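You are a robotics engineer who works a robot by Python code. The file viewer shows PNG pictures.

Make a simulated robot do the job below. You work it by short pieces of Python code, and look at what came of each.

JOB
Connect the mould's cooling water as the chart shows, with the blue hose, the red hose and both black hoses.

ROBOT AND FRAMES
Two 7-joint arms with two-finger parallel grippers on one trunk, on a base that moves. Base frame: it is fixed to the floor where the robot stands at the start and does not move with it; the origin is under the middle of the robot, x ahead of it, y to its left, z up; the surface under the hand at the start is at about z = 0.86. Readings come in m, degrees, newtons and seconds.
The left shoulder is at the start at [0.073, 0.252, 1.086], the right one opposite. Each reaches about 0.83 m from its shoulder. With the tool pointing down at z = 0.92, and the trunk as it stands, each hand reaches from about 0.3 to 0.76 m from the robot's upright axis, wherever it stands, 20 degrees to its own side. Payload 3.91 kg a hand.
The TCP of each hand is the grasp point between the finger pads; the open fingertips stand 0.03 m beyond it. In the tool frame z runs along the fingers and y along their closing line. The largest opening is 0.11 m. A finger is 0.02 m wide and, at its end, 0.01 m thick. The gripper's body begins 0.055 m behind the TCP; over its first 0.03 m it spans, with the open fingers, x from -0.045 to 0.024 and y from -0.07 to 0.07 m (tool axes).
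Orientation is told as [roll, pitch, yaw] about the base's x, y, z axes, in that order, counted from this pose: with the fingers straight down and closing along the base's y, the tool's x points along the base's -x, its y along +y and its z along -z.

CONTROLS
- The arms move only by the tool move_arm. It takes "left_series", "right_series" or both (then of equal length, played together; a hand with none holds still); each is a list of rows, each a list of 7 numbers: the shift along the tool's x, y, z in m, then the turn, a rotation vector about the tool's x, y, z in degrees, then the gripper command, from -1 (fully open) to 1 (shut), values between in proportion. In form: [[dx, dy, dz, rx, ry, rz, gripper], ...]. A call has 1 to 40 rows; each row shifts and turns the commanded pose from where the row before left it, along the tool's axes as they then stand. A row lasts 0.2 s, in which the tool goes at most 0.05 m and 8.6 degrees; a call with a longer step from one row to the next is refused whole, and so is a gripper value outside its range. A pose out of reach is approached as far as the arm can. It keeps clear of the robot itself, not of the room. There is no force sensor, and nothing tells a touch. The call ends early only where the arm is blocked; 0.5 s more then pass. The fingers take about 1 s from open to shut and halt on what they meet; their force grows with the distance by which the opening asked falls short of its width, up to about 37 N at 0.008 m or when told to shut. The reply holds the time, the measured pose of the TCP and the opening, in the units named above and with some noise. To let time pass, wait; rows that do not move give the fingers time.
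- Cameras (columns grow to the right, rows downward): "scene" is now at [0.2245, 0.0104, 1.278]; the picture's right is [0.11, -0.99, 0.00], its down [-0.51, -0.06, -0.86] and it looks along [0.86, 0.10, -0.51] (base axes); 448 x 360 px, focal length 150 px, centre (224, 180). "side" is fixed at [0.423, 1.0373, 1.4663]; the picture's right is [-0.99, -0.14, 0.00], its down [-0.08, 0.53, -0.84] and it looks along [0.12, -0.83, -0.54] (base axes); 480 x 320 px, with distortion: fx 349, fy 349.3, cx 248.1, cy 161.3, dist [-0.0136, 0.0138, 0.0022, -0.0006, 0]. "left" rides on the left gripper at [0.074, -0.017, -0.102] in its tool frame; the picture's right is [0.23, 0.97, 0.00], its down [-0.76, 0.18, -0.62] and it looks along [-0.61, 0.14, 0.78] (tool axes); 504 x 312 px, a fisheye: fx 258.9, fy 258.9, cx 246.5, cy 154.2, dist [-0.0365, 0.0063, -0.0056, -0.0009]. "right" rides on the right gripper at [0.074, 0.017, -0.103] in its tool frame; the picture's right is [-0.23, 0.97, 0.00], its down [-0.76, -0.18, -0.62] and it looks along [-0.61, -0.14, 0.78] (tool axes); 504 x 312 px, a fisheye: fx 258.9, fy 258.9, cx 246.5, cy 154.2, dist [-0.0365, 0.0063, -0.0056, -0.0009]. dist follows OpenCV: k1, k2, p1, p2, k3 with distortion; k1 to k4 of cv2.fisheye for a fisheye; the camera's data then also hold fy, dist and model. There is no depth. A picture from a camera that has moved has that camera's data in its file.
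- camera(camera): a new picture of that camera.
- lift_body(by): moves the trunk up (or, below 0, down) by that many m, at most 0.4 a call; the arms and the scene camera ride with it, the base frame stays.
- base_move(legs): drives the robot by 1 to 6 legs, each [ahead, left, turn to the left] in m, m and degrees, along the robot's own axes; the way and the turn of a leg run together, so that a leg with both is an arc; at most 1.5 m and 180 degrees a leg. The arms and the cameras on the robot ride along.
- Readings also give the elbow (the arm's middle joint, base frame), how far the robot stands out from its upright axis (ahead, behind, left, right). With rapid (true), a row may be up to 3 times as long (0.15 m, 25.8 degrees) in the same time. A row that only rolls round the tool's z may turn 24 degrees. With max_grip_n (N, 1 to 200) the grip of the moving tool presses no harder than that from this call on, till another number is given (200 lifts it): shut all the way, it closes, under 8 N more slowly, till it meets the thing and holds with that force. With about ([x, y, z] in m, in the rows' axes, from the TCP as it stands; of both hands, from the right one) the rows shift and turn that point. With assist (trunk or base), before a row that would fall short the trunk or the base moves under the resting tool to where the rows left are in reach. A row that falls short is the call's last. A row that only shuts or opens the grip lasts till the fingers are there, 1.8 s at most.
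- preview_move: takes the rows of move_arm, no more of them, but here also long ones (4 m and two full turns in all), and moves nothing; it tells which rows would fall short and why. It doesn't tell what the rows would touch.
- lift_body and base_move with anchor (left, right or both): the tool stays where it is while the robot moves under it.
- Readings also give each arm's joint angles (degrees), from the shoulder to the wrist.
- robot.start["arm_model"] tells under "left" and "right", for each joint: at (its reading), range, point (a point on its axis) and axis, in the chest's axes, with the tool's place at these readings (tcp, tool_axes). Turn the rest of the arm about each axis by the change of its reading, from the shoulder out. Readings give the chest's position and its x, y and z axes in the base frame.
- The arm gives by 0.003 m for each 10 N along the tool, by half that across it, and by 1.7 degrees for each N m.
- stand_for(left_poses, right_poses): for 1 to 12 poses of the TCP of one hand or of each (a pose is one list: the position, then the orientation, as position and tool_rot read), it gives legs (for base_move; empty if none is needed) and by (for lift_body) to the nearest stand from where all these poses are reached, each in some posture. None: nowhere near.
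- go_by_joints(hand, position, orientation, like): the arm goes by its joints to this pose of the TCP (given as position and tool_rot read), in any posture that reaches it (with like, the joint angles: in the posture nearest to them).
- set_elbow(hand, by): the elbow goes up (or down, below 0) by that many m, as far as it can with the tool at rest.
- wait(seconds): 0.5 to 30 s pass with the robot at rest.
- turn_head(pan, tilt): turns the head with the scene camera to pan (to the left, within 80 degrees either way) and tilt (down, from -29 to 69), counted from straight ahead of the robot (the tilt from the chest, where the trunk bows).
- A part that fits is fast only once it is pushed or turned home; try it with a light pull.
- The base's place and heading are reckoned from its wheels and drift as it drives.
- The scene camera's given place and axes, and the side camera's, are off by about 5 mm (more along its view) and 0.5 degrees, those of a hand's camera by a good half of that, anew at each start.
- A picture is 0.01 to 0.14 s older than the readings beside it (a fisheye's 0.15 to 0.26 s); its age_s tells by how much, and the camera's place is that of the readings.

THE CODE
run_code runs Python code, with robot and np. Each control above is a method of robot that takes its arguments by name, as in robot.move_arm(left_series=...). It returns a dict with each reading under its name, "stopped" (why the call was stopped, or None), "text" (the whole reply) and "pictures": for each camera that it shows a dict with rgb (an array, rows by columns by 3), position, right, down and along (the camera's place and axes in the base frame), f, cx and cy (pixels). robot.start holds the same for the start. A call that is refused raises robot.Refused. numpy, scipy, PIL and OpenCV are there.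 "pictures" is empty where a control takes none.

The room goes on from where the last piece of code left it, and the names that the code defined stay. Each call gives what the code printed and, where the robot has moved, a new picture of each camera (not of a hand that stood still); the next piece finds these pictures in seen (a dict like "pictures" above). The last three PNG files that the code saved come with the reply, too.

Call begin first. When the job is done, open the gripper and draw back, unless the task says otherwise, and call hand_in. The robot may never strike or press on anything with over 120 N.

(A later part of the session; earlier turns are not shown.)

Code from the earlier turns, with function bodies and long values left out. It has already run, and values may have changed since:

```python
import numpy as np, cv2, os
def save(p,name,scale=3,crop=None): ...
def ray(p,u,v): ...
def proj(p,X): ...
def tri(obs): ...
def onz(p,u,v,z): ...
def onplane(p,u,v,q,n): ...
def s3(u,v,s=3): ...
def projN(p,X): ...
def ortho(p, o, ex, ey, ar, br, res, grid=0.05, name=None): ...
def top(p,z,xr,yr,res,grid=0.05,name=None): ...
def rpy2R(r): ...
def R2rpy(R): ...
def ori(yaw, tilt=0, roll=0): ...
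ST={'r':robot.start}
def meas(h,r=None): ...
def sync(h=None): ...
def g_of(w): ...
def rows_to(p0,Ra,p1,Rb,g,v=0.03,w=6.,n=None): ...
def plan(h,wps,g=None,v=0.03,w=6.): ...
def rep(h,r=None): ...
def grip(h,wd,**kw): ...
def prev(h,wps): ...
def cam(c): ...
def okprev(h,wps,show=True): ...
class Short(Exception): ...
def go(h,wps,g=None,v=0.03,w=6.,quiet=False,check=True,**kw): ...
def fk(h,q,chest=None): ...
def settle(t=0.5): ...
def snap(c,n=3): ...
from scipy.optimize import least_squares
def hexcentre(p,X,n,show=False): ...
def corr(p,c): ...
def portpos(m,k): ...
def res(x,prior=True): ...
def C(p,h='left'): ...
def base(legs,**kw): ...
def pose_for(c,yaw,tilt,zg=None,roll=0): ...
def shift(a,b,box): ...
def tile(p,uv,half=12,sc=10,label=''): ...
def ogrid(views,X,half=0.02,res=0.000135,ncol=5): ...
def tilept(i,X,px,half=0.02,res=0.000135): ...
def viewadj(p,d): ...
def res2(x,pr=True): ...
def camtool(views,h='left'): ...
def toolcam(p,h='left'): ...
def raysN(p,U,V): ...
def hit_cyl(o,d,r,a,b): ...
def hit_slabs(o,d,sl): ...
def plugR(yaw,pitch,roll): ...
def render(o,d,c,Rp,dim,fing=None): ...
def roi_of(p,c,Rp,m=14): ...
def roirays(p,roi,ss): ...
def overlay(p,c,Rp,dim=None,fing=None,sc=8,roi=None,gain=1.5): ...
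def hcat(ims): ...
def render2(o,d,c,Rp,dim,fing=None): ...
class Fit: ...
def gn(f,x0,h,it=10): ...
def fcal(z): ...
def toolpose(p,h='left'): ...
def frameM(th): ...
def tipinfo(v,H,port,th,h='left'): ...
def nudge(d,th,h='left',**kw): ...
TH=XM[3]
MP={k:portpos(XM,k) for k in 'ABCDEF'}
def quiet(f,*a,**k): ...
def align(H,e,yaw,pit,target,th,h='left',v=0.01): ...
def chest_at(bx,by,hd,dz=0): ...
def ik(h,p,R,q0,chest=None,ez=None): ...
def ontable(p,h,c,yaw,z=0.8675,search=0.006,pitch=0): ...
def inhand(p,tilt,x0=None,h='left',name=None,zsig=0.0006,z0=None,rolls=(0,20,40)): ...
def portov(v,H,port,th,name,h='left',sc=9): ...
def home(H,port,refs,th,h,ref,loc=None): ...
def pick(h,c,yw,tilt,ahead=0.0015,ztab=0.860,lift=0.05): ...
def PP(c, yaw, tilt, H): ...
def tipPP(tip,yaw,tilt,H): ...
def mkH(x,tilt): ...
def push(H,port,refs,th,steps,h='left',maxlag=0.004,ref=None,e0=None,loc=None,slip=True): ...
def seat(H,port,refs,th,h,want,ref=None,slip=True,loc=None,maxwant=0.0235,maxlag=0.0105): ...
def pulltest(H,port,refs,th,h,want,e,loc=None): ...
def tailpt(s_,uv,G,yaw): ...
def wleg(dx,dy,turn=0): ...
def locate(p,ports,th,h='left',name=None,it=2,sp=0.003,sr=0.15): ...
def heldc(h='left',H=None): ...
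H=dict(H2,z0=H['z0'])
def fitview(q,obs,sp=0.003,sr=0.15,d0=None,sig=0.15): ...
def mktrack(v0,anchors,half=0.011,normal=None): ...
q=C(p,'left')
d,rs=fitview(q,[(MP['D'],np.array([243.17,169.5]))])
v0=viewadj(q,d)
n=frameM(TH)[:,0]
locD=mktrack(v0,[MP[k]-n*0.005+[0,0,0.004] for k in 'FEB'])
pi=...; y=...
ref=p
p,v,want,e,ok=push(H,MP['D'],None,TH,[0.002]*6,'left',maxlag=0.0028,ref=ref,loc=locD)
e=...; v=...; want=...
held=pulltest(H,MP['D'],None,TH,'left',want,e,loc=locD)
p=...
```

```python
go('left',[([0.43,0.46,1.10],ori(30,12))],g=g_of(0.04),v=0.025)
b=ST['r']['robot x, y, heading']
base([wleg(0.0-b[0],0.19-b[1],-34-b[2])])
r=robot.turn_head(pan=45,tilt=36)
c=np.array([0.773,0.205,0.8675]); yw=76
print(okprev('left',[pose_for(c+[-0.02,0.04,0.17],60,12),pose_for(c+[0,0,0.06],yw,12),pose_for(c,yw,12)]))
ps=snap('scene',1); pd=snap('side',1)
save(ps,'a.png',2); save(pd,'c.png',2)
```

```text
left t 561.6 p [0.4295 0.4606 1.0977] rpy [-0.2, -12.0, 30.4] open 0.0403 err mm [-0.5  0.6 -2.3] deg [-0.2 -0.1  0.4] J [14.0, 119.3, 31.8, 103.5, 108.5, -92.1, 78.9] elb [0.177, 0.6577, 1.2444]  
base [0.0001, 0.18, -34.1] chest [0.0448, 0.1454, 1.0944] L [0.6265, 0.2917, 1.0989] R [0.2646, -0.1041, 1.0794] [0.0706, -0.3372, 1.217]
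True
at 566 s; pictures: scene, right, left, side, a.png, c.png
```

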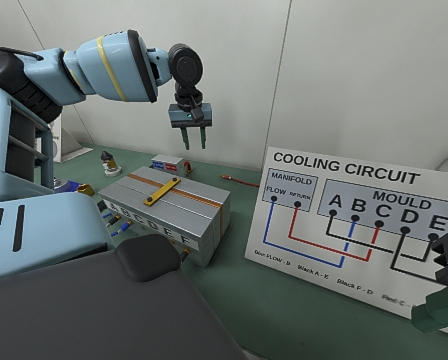

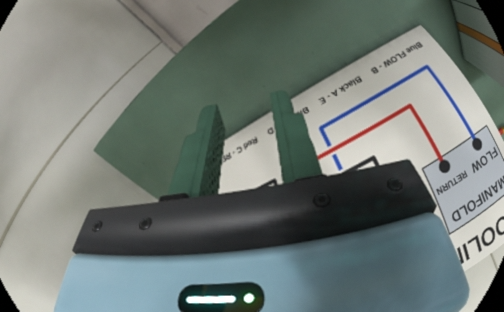

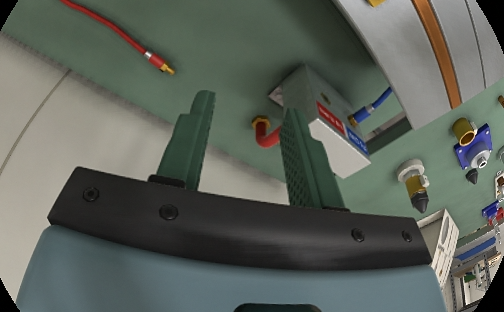

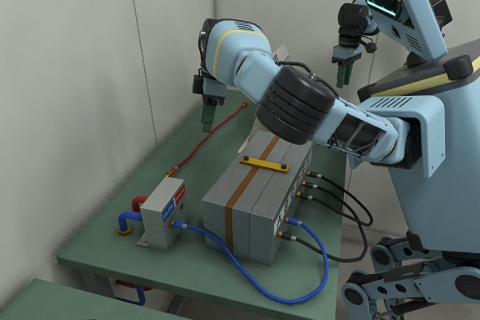

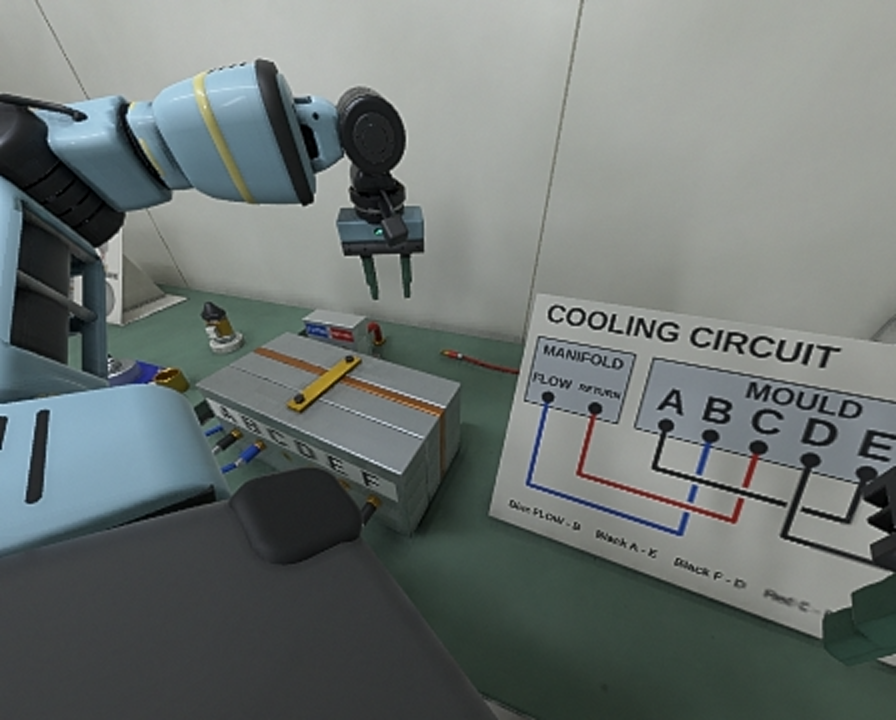

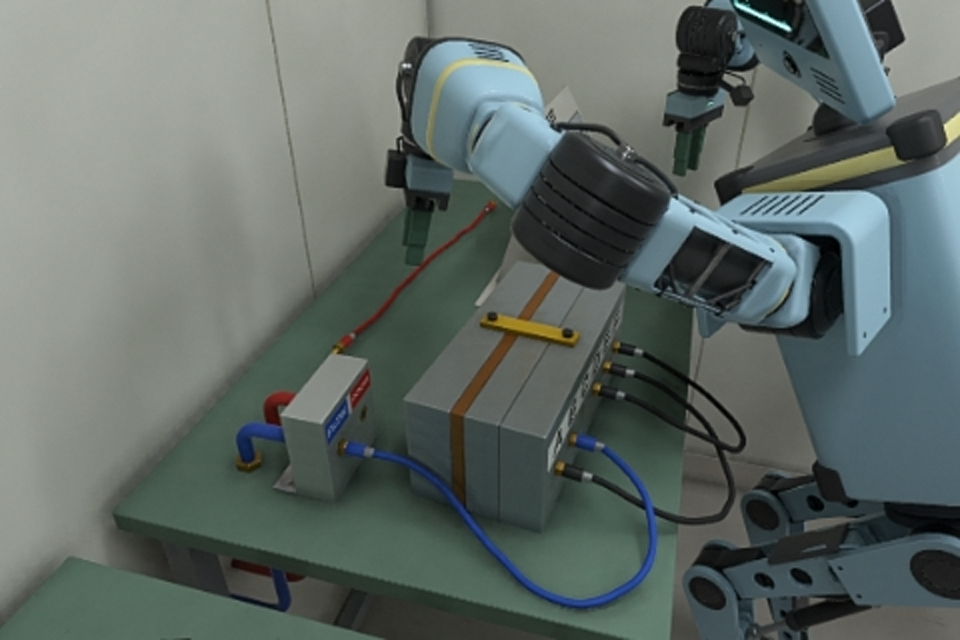

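```python
p=snap('left'); top(C(p),0.86,(0.5,1.0),(-0.05,0.55),0.0008,name='c.png')
q=np.array(ST['r']['left_joint angles'],float)
for w_ in [pose_for(c+[0,0,0.06],yw,12),pose_for(c,yw,12)]:
    q,er,pts=ik('left',*w_,q); print(np.round(q),round(er,3),'elb',pts[3],'wr',pts[5])
go('left',[pose_for(c+[-0.03,0.04,0.17],60,12)],v=0.02)
pd=snap('side',1); save(pd,'b.png',2)
```

```text
[-33. 144.  42.  56. 115. -83. 119.] 0.0 elb [0.5182 0.344  1.1877] wr [0.7621 0.1616 1.1378]
[-38. 144.  40.  57. 116. -76. 121.] 0.0 elb [0.5251 0.3398 1.1634] wr [0.7621 0.1616 1.0778]
left t 568.8 p [0.7396 0.2417 1.0644] rpy [0.0, -12.0, 59.8] open 0.0403 err mm [-0.8  1.2  2.4] deg [-0.  -0.  -0.2] J [-14.0, 138.5, 36.5, 68.5, 115.2, -88.9, 104.5] elb [0.4831, 0.4051, 1.2536]
at 569 s; pictures: scene, left, side, c.png, b.png
```

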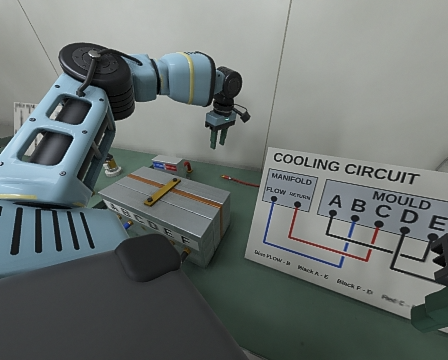

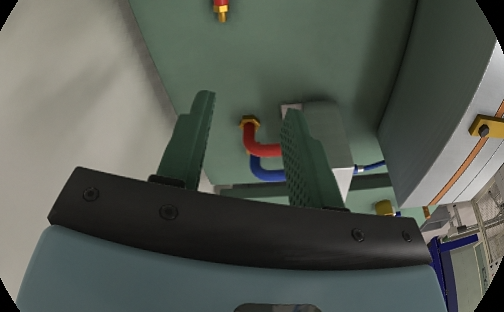

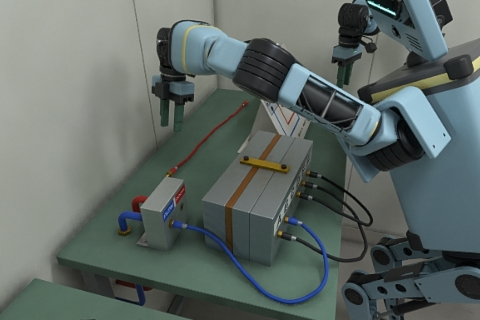

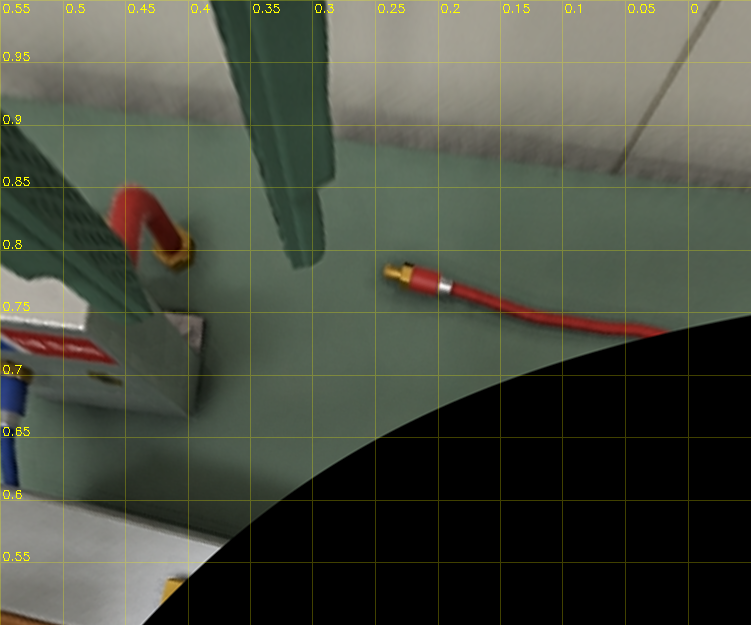

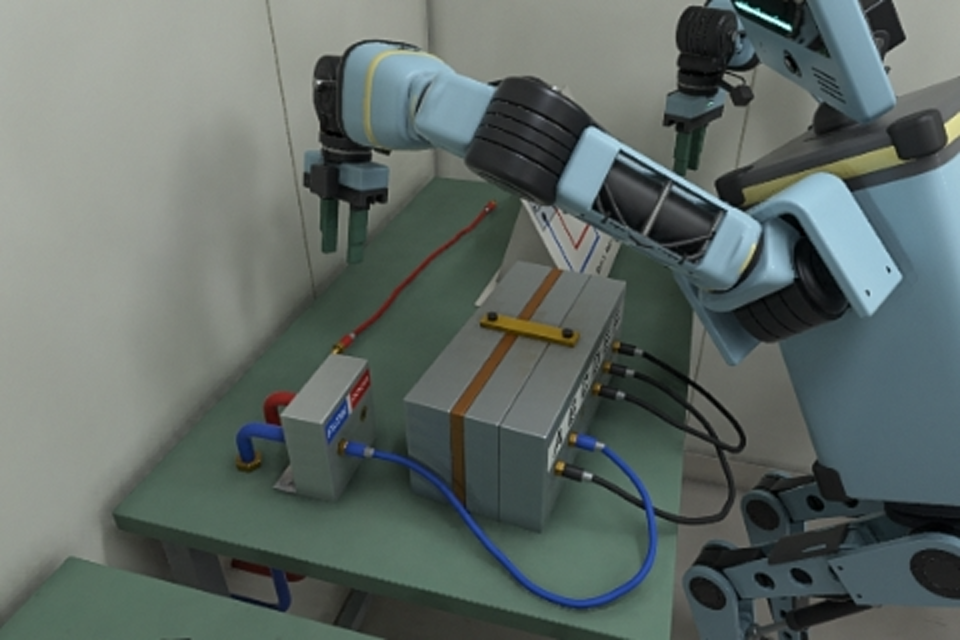

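```python
c=np.array([0.772,0.212,0.8675])
go('left',[pose_for(c+[0,0,0.055],yw,12)],v=0.015)
p=snap('left'); save(p,'b.png',2)
c,yw,rl,im=ontable(p,'left',c,yw,search=0.008); save(im,'a.png',1)
```

```text
left t 571.6 p [0.7717 0.2074 0.9478] rpy [0.4, -12.2, 75.8] open 0.0403 err mm [1.  0.4 0.8] deg [ 0.3  0.3 -0.1] J [-36.4, 141.9, 47.5, 56.1, 110.2, -84.8, 119.6] elb [0.5213, 0.3534, 1.1767]  
plug on table [0.7686 0.2128 0.8675] yaw 75.4 roll 13 cost 2223
at 572 s; pictures: scene, left, side, b.png, a.png
```

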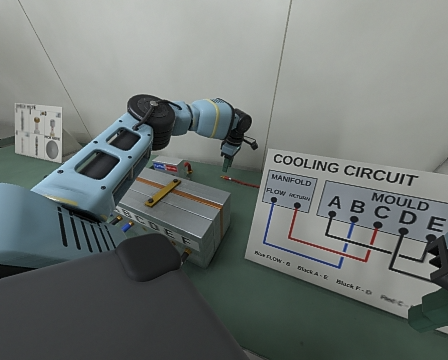

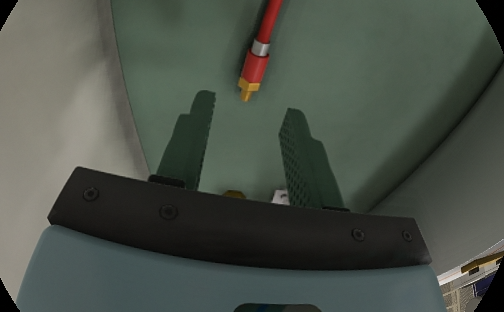

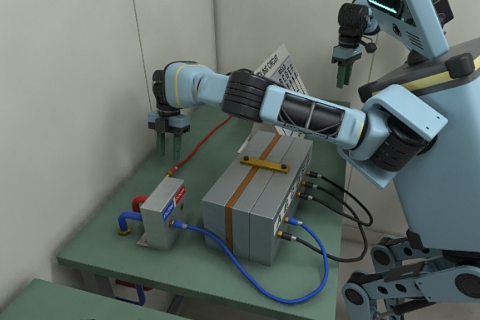

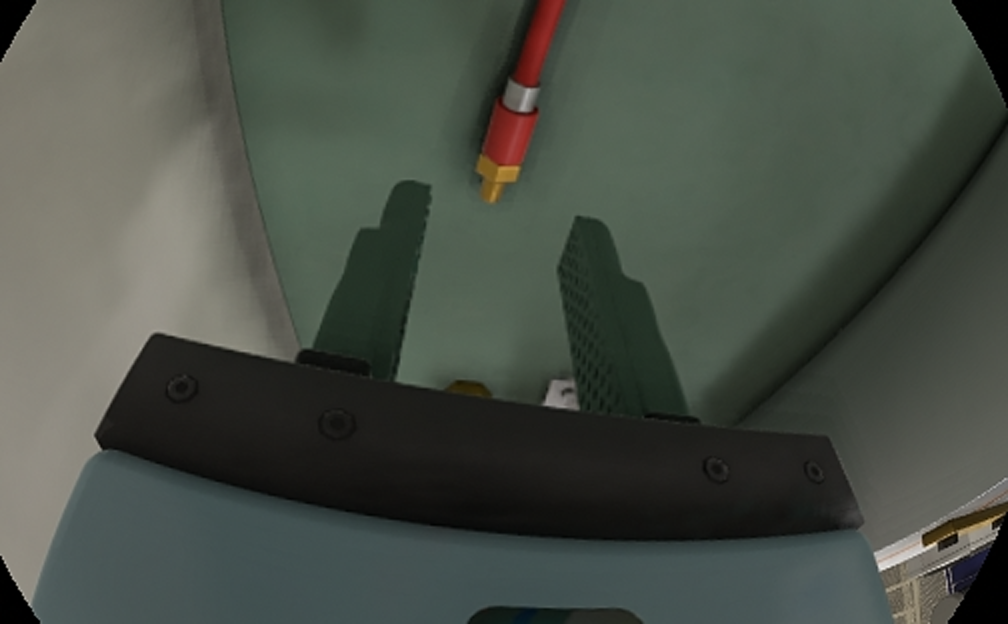

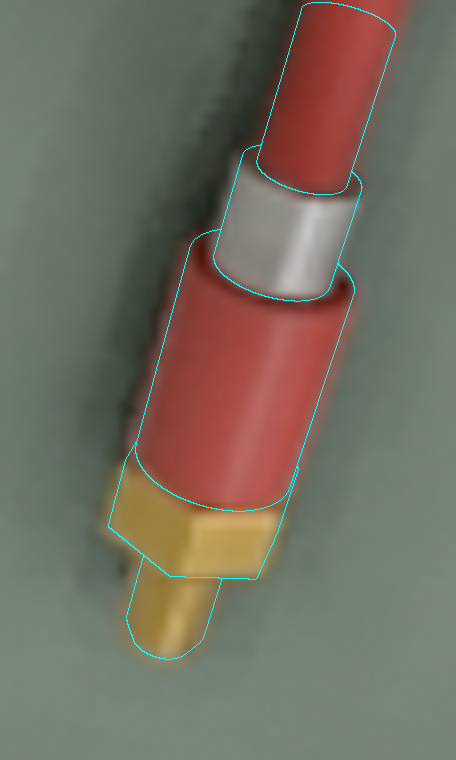

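```python
H=pick('left',c,yw,12,ahead=0.0005); Hk=H
```

```text
plug on table [0.77   0.2121 0.8675] yaw 75.5 roll 9 cost 2441
tool by cam - cmd [-0.1379  1.195   1.1691]
left t 575.4 p [0.7701 0.2057 0.8915] rpy [0.1, -12.1, 75.4] open 0.0142 err mm [ 1.2 -0.7 -0.2] deg [ 0.1  0.1 -0. ] J [-41.0, 141.4, 46.6, 58.2, 109.3, -78.8, 121.4] elb [0.5249, 0.3519, 1.1557]  
inhand mm [-2.38 -0.07  0.48] yaw,pitch,roll [ 1.  -0.2  8.6] cost 2094 tip px [238.2629 152.8744]
left t 577.1 p [0.7693 0.2061 0.9436] rpy [0.2, -12.1, 75.3] open 0.0142 err mm [ 0.4 -0.3  1.9] deg [ 0.1  0.2 -0.1] J [-36.2, 141.5, 47.0, 57.6, 110.2, -83.9, 120.0] elb [0.5244, 0.3581, 1.1783]  
inhand mm [-2.05 -0.06  0.23] yaw,pitch,roll [0.5 0.5 7.3] cost 2575 tip px [237.7481 153.2871]
at 578 s; pictures: scene, left, side, a.png
```

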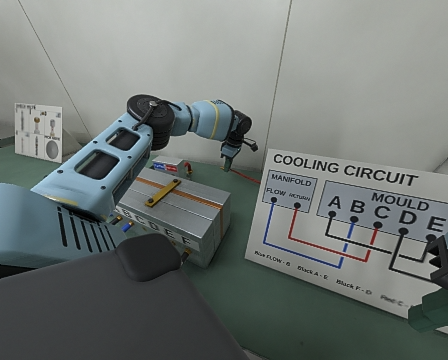

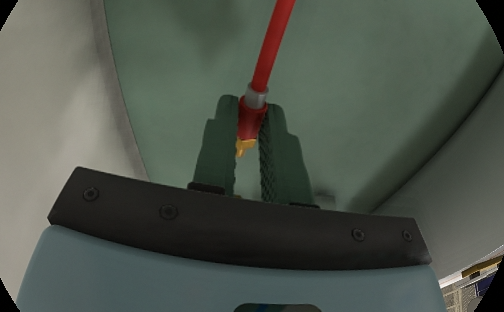

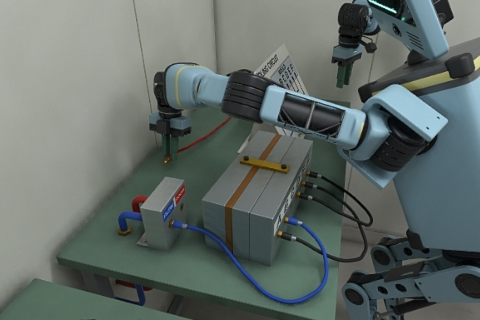

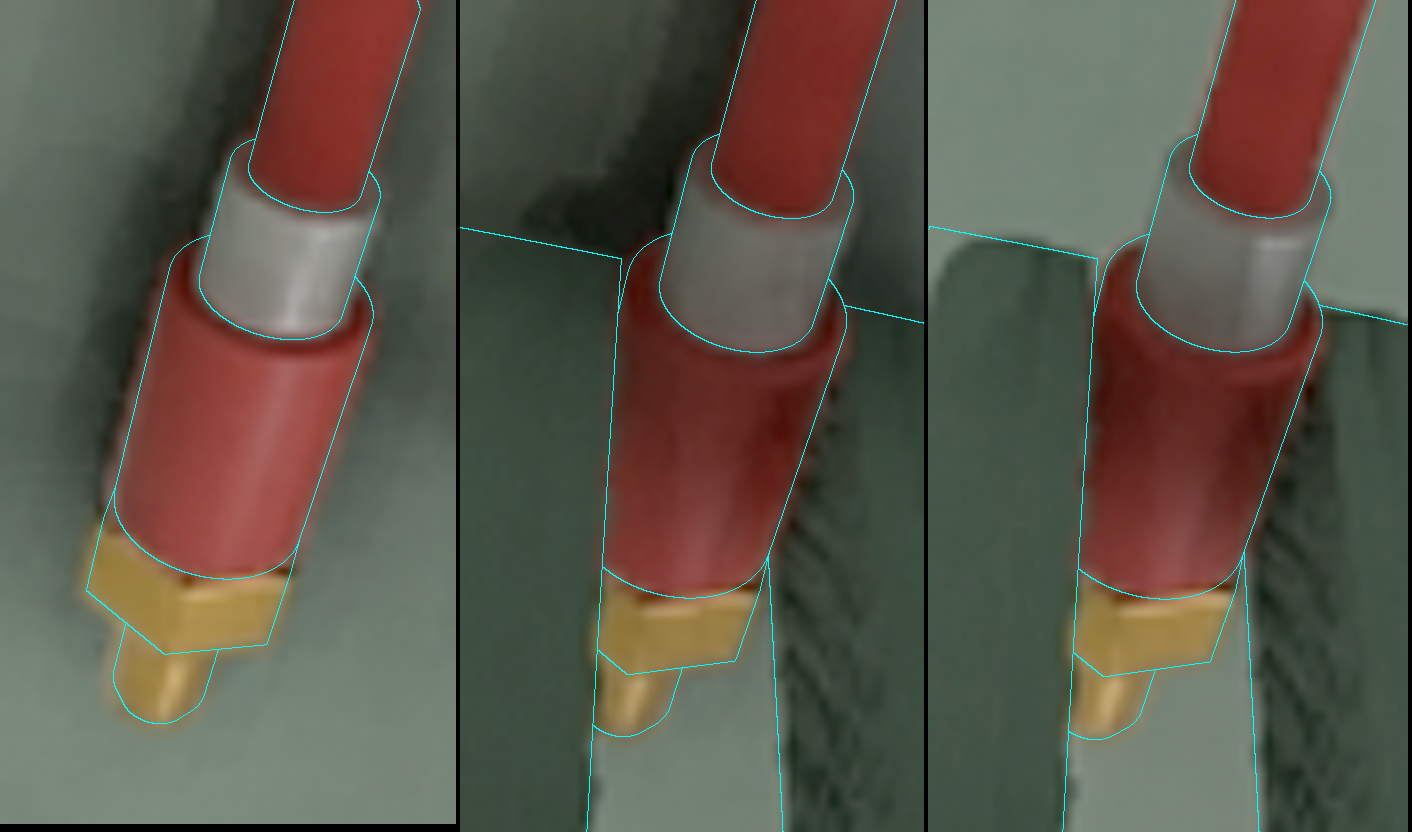

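```python
go('left',[PP([0.765,0.25,1.04],76,12,H),PP([0.745,0.44,1.12],72,14,H),PP([0.73,0.43,1.25],50,32,H)],v=0.018,w=4)
ps=snap('scene',1); pd=snap('side',1)
save(ps,'a.png',3,(110,0,350,270)); save(pd,'b.png',3,(80,0,400,260))
print(okprev('left',[PP([0.69,0.34,1.42],12,55,H),PP([0.65,0.29,1.60],-10,72,H),PP([0.55,0.24,1.61],-20,75,H)]))
```

```text
left t 583.7 p [0.7236 0.4189 1.2739] rpy [0.3, -32.2, 49.9] open 0.0142 err mm [ 0.9 -2.5  2.2] deg [0.3 0.1 0.1] J [11.2, 132.6, 32.7, 64.4, 91.5, -105.4, 74.0] elb [0.4145, 0.4804, 1.3024]  
PREVIEW 8 rows: left hand would fall short: row 6, 7, 8 (row 6: joint 2 at its end (1 is at the shoulder); short by 0.036 m and 6.0 degrees; the last pose is in reach with the trunk moved by 0.05 m; with assist the robot looks for a place from which the rows are in reach)
False
at 585 s; pictures: scene, left, side, a.png, b.png
```

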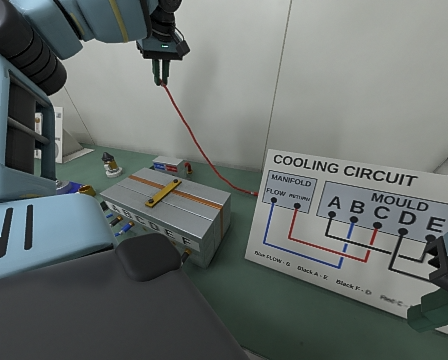

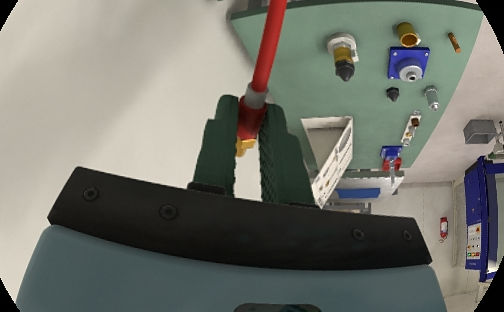

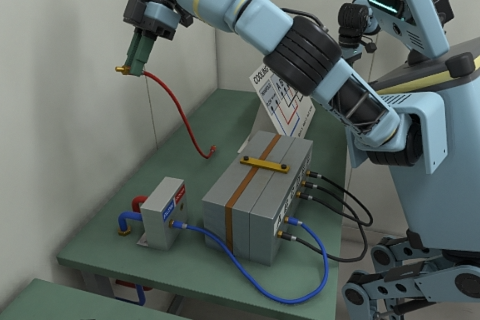

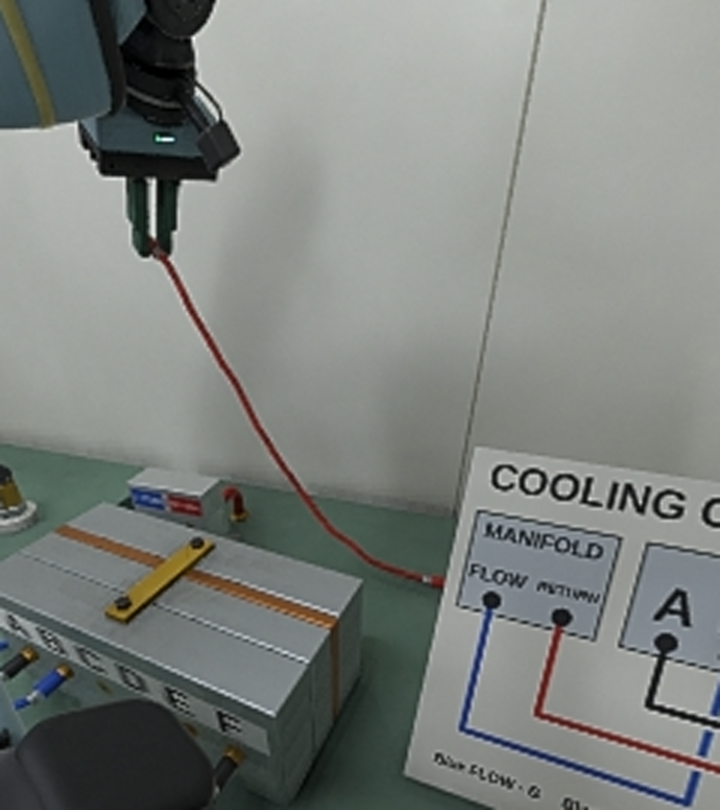

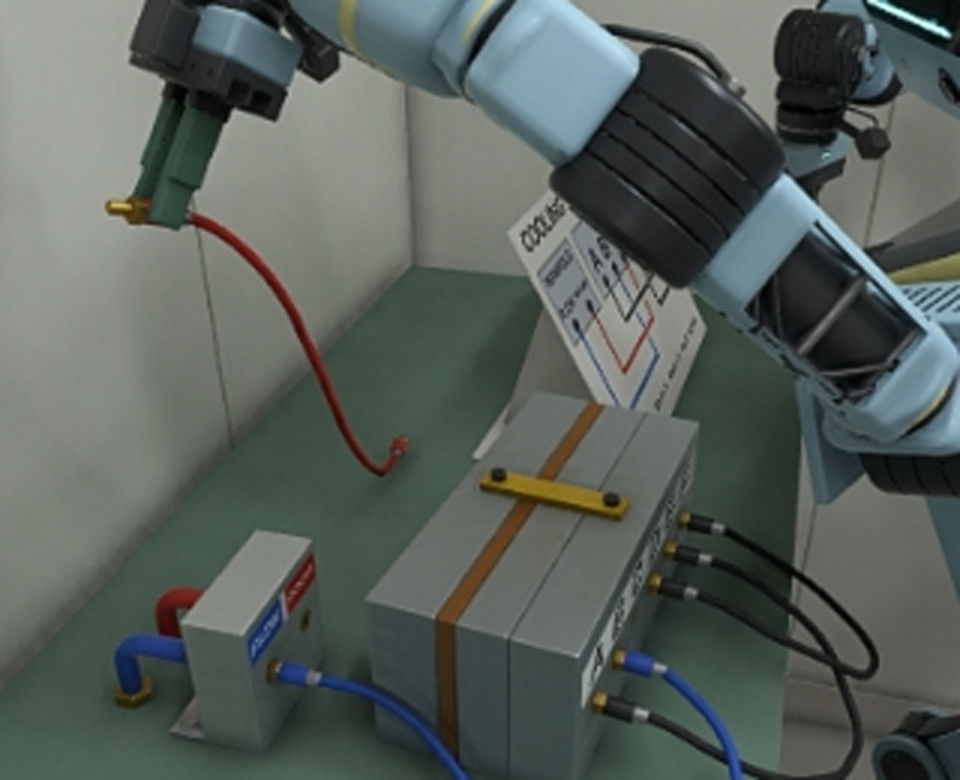

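```python
go('left',[PP([0.70,0.35,1.30],25,48,H)],v=0.015,w=4)
r=robot.lift_body(by=0.10); ST['r']=r; print(r['stopped']); settle(0.5); sync(); rep('left'); rep('right'); print(ST['r']['chest position'],ST['r']['chest axes'],heldc())
go('left',[PP([0.68,0.28,1.445],-5,68,H)],v=0.008,w=3)
settle(1)
ps=snap('scene',1); pd=snap('side',1)
save(ps,'a.png',3,(110,0,350,300)); save(pd,'b.png',3,(80,0,400,260))
print(okprev('left',[PP([0.66,0.27,1.62],-12,72,H),PP([0.55,0.24,1.62],-20,75,H)]))
```

```text
left t 586.8 p [0.6853 0.341  1.3171] rpy [0.0, -48.2, 25.1] open 0.0142 err mm [ 0.5 -2.  -0.6] deg [ 0.1 -0.2  0.1] J [21.0, 132.2, 36.6, 86.3, 85.3, -97.0, 69.1] elb [0.381, 0.5032, 1.3186]  
None
left t 589.3 p [0.6853 0.3422 1.4187] rpy [0.1, -48.1, 24.9] open 0.0142 err mm [0. 0. 0.] deg [0. 0. 0.] J [8.6, 137.2, 31.4, 81.9, 89.3, -90.8, 69.0] elb [0.3623, 0.4949, 1.4418]  
right t 589.3 p [ 0.2659 -0.1046  1.1792] rpy [0.2, 0.0, -34.0] open 0.0303 err mm [0. 0. 0.] deg [0. 0. 0.] J [114.6, 23.5, -63.3, 111.2, -74.8, 114.6, -88.1] elb [0.0944, -0.322, 1.2333]  
[0.0199, 0.1615, 1.2032] [[0.7769, -0.5266, -0.345], [0.5611, 0.8278, -0.0001], [0.2856, -0.1935, 0.9386]] [0.7006 0.3493 1.401 ]
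left t 592.3 p [0.6586 0.2819 1.4557] rpy [0.0, -68.1, -5.0] open 0.0142 err mm [ 0.3 -0.1 -0.2] deg [-0.  -0.1 -0. ] J [17.7, 128.0, 35.7, 100.6, 77.1, -71.4, 61.3] elb [0.3454, 0.5514, 1.4124]  
True
at 595 s; pictures: scene, right, left, side, a.png, b.png
```

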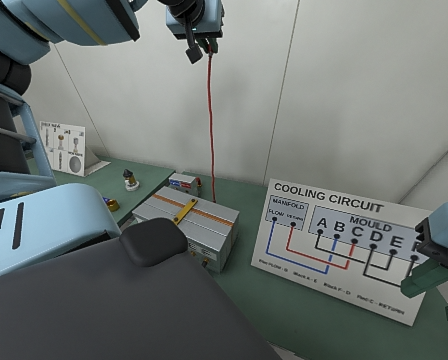

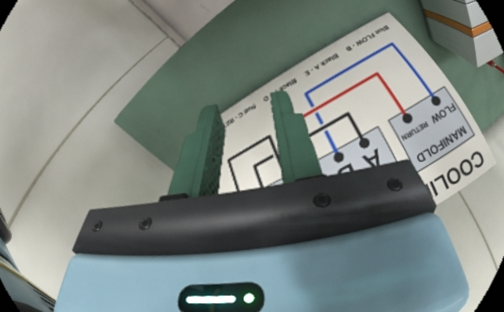

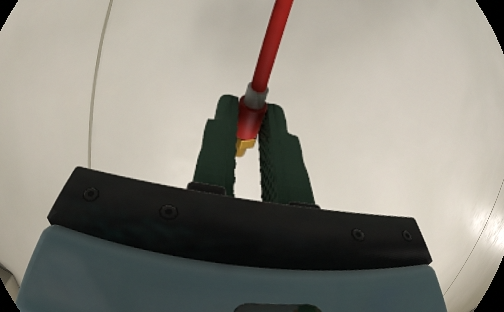

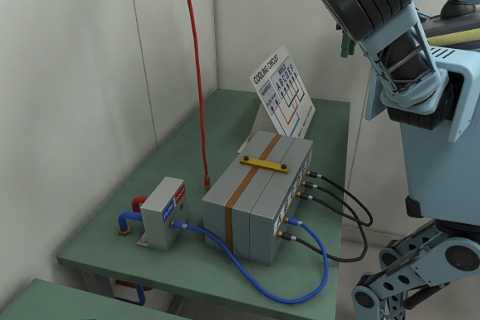

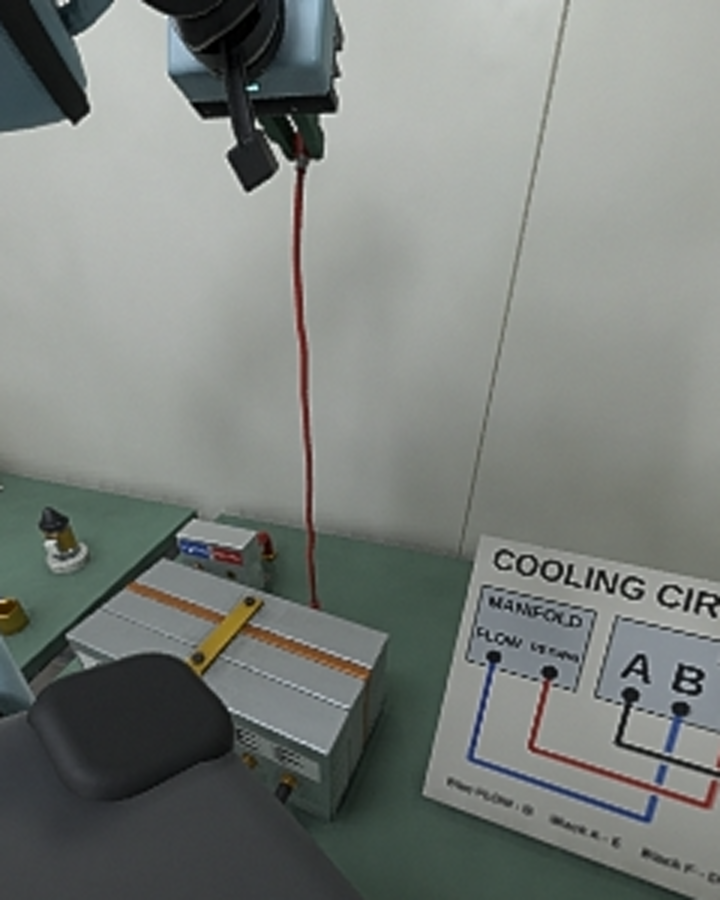

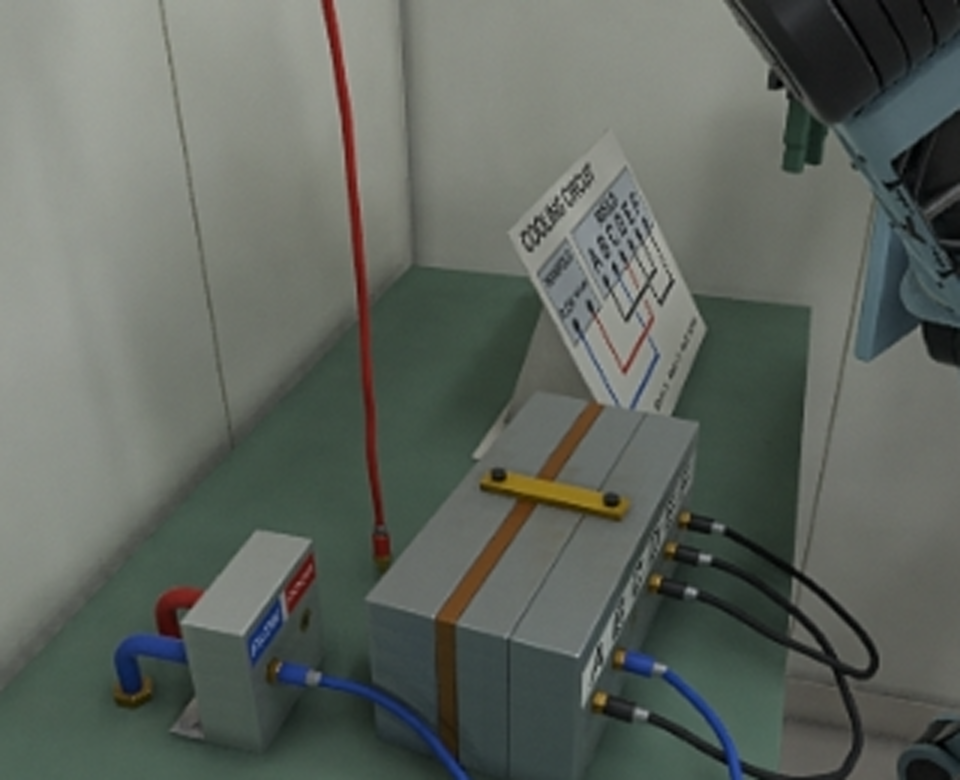

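```python
go('left',[PP([0.67,0.27,1.53],-10,70,H),PP([0.65,0.265,1.615],-14,73,H)],v=0.015,w=3)
go('left',[PP([0.545,0.24,1.62],-20,75,H)],v=0.007,w=3)
settle(1)
ims=[];ims2=[]
for i in range(8):
    ps=cam('scene'); ims.append(cv2.resize(ps['rgb'][165:225,190:235],None,fx=5,fy=5,interpolation=cv2.INTER_CUBIC))
    pd=cam('side'); ims2.append(cv2.resize(pd['rgb'][85:145,235:280],None,fx=5,fy=5,interpolation=cv2.INTER_CUBIC))
save(np.vstack([np.hstack(ims),np.hstack(ims2)]),'a.png',1)
```

```text
left t 597.8 p [0.6288 0.2696 1.6214] rpy [0.4, -72.8, -14.2] open 0.0142 err mm [ 0.8 -0.9 -2.6] deg [0.2 0.2 0.2] J [15.1, 140.8, 47.4, 70.6, 94.2, -70.9, 35.5] elb [0.3226, 0.494, 1.4657]  
left t 601.6 p [0.5221 0.246  1.6268] rpy [0.2, -74.6, -19.8] open 0.0142 err mm [-1.3 -1.9 -1.4] deg [0.2 0.4 0.4] J [24.7, 140.0, 50.8, 84.4, 97.6, -75.5, 42.7] elb [0.284, 0.5226, 1.4664]
at 603 s; pictures: scene, left, side, a.png
```

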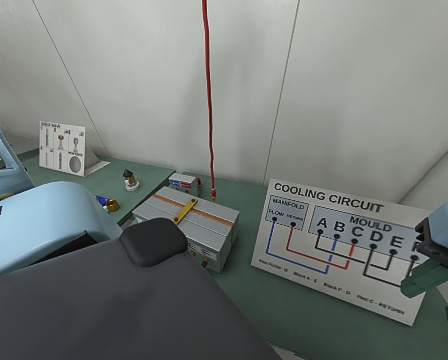

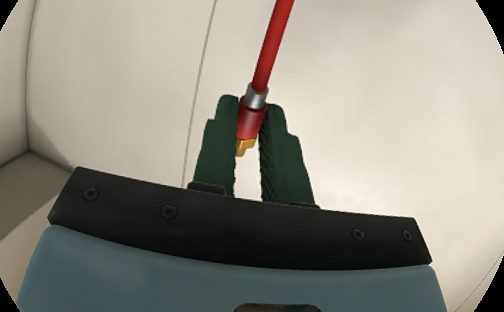

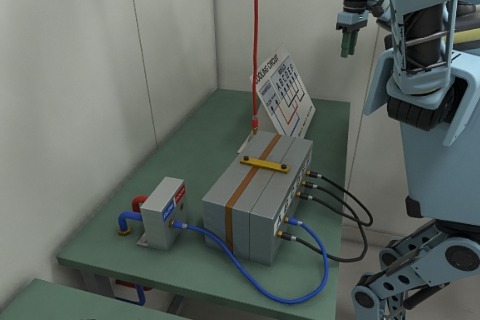

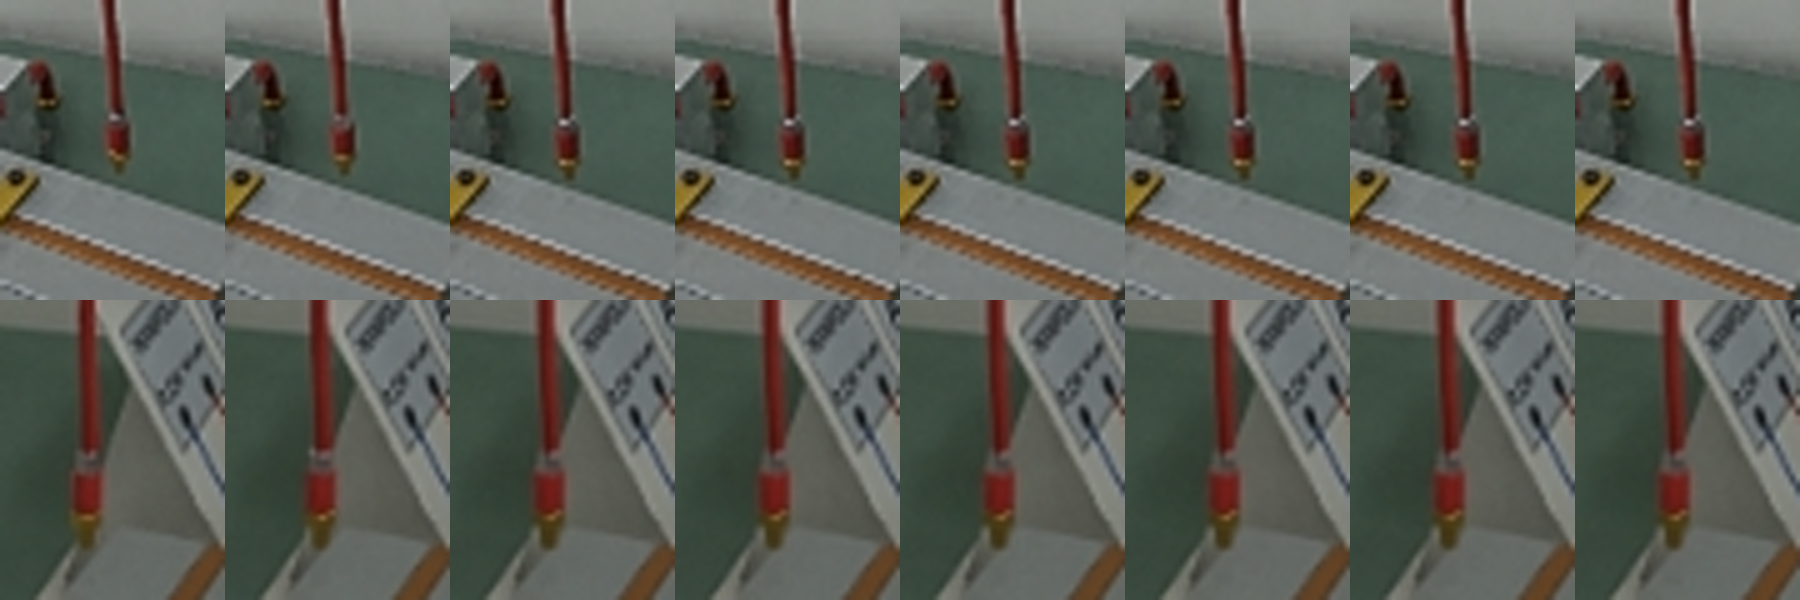

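```python
X,er=tri([(ps,213.4,200.5),(pd,254.2,134.2)]); print(X,er)
c0=heldc(); tgt=np.array([0.515,0.25,1.0]); d=tgt-X; print(c0,d)
go('left',[PP(c0+[d[0],d[1],0],-20,75,H)],v=0.003,quiet=True)
go('left',[PP(c0+d+[0,0,-0.002],-20,75,H)],v=0.005,quiet=True)
c1=heldc()
go('left',[PP(c1+[-0.025,0.004,-0.012],-20,73,H),PP(c1+[-0.06,0.012,-0.055],-20,68,H)],v=0.007)
ps=snap('scene',1); pd=snap('side',1)
save(ps,'a.png',5,(130,140,290,290)); save(pd,'b.png',6,(190,70,350,210))
```

```text
[0.5146 0.2508 1.0368] [0.0049, 0.0049]
[0.545 0.24  1.62 ] [ 0.0004 -0.0008 -0.0368]
left t 609.1 p [0.4652 0.2568 1.5359] rpy [0.4, -68.0, -20.3] open 0.0142 err mm [ 0.3 -1.9 -1.2] deg [ 0.1 -0.1  0.1] J [33.8, 132.4, 48.9, 106.4, 101.0, -82.0, 54.3] elb [0.2731, 0.5719, 1.4358]
at 610 s; pictures: scene, left, side, a.png, b.png
```

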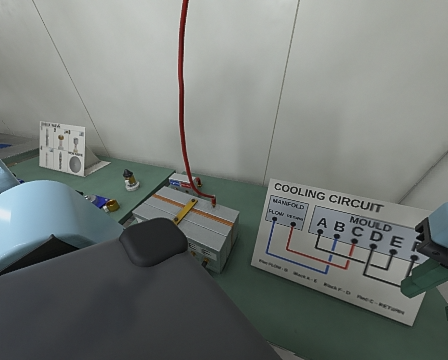

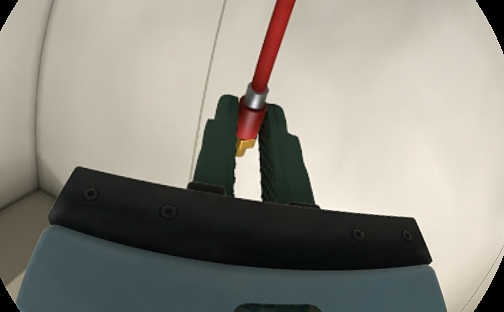

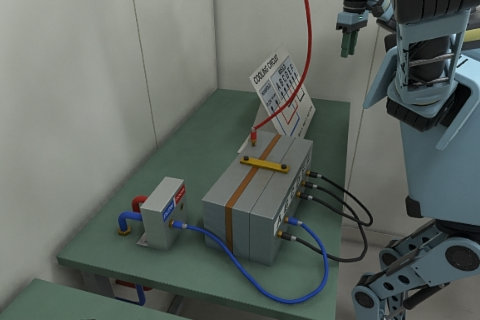

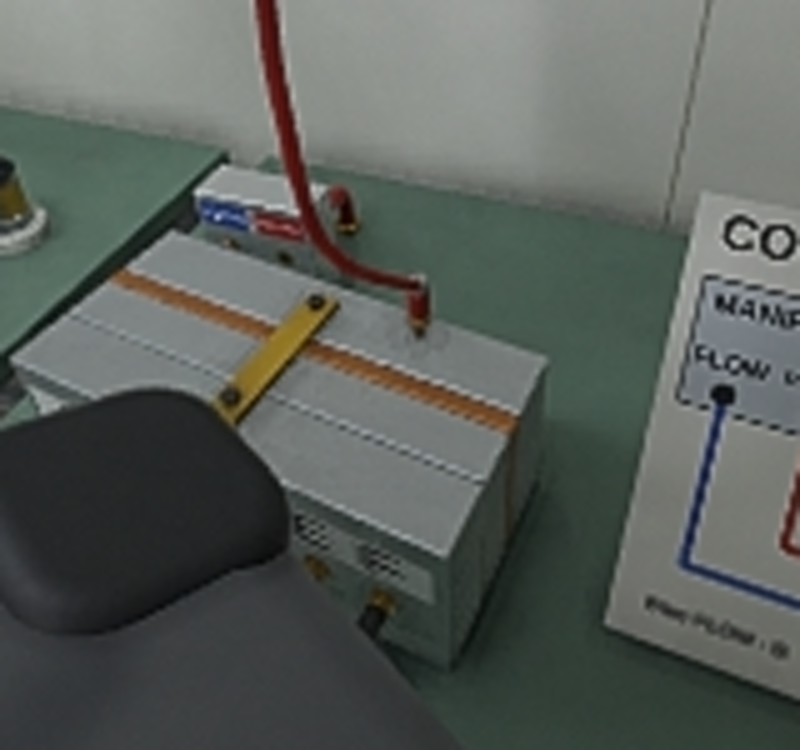

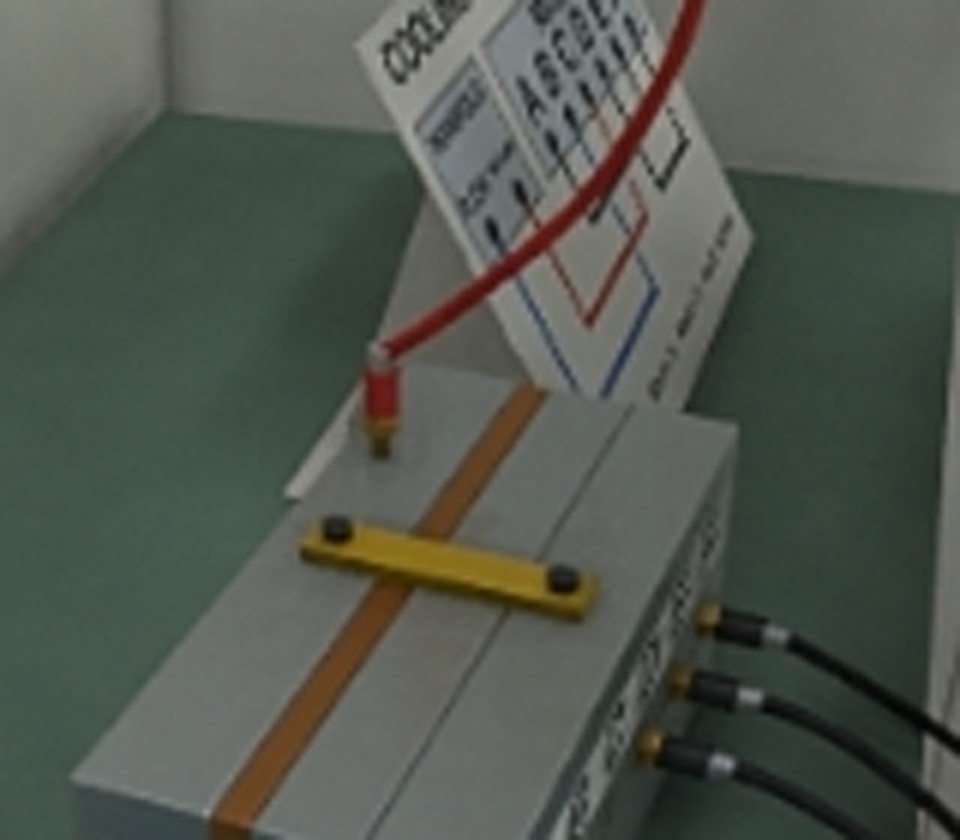

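```python
base([wleg(-0.10,0.015)])
ps=snap('scene',1); pd=snap('side',1); print(heldc())
save(ps,'a.png',5,(130,120,290,270)); save(pd,'b.png',6,(190,70,350,210))
```

```text
base [-0.1025, 0.1921, -34.4] chest [-0.0788, 0.1776, 1.2027] L [0.3643, 0.2721, 1.5366] R [0.1636, -0.0903, 1.1797] [-0.0077, -0.3076, 1.2318]
[0.3848 0.2646 1.5256]
at 613 s; pictures: scene, right, left, side, a.png, b.png
```

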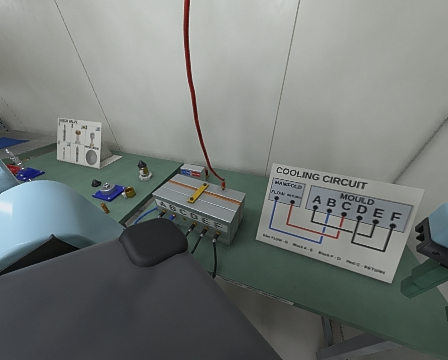

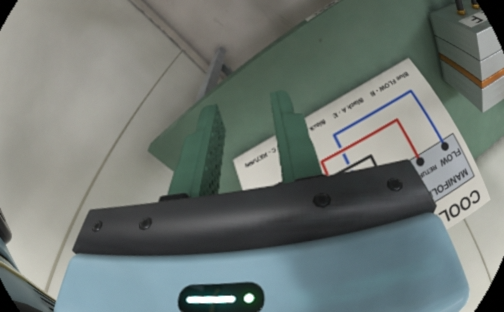

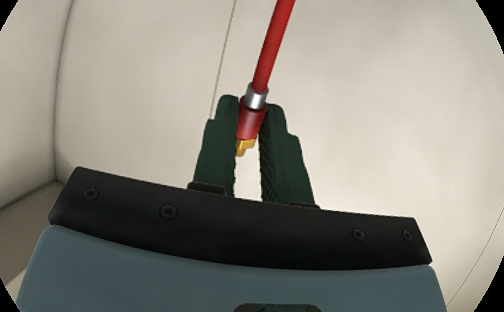

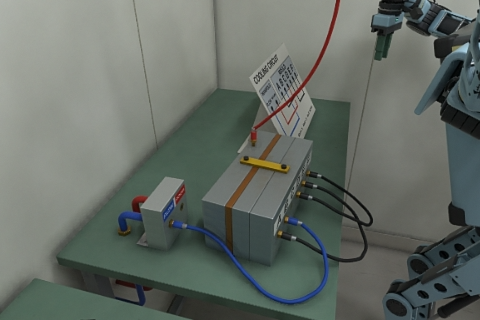

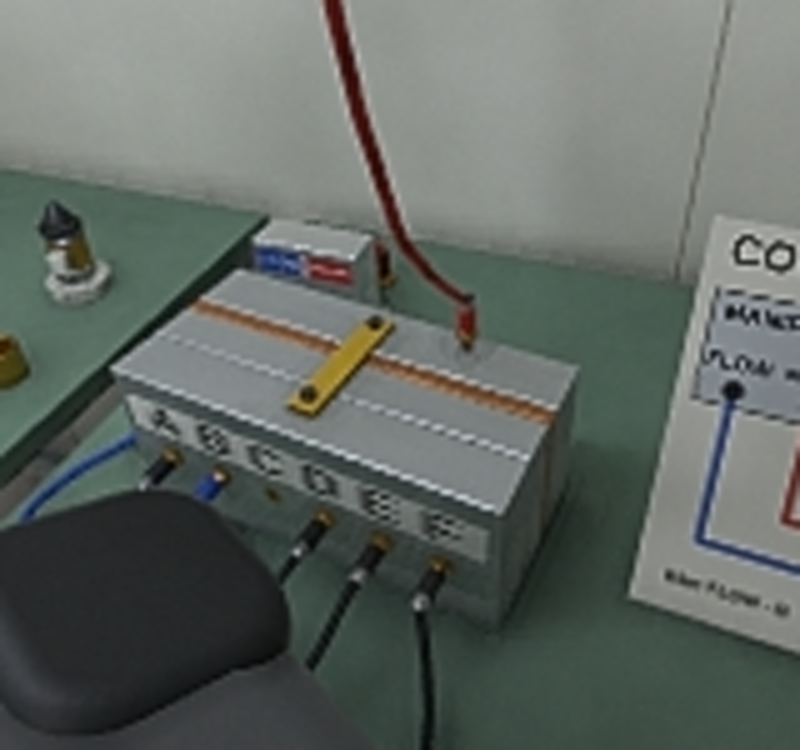

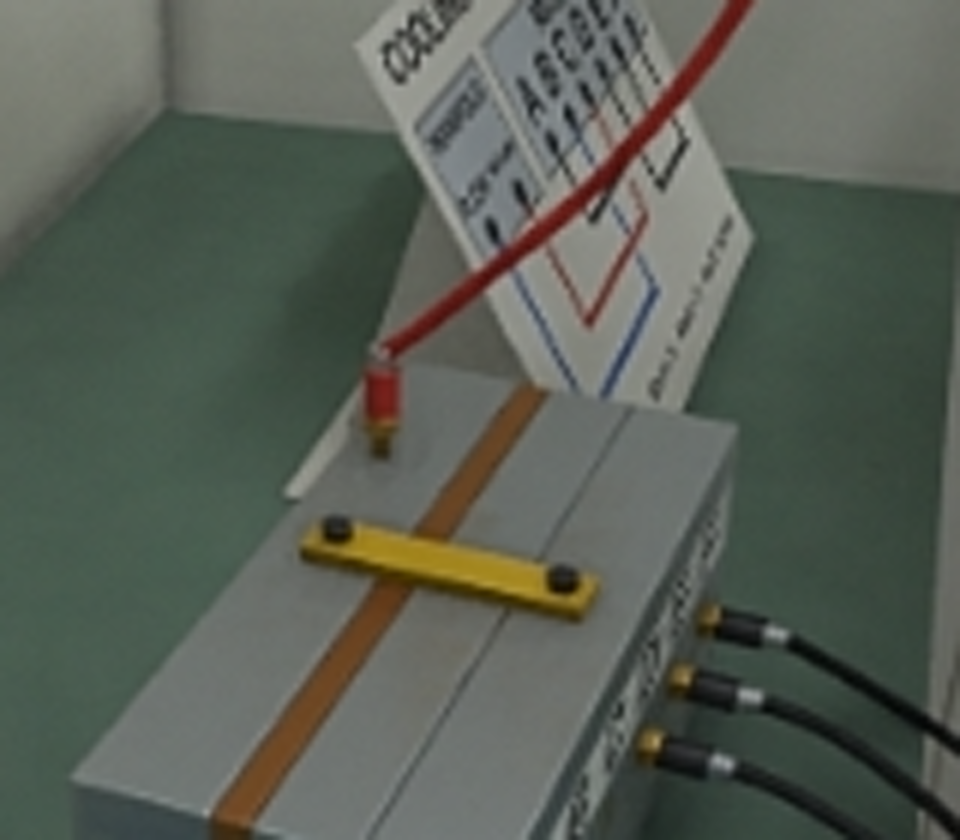

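```python
base([wleg(-0.07,0.017)])
ps=snap('scene',1); pd=snap('side',1); print(heldc())
save(ps,'a.png',5,(130,120,290,270)); save(pd,'b.png',6,(190,70,350,210))
```

```text
base [-0.1709, 0.2049, -33.9] chest [-0.1496, 0.1928, 1.2024] L [0.2959, 0.2887, 1.5359] R [0.0957, -0.0728, 1.1797] [-0.0741, -0.2936, 1.232]
[0.3164 0.2813 1.5249]
at 617 s; pictures: scene, right, left, side, a.png, b.png
```

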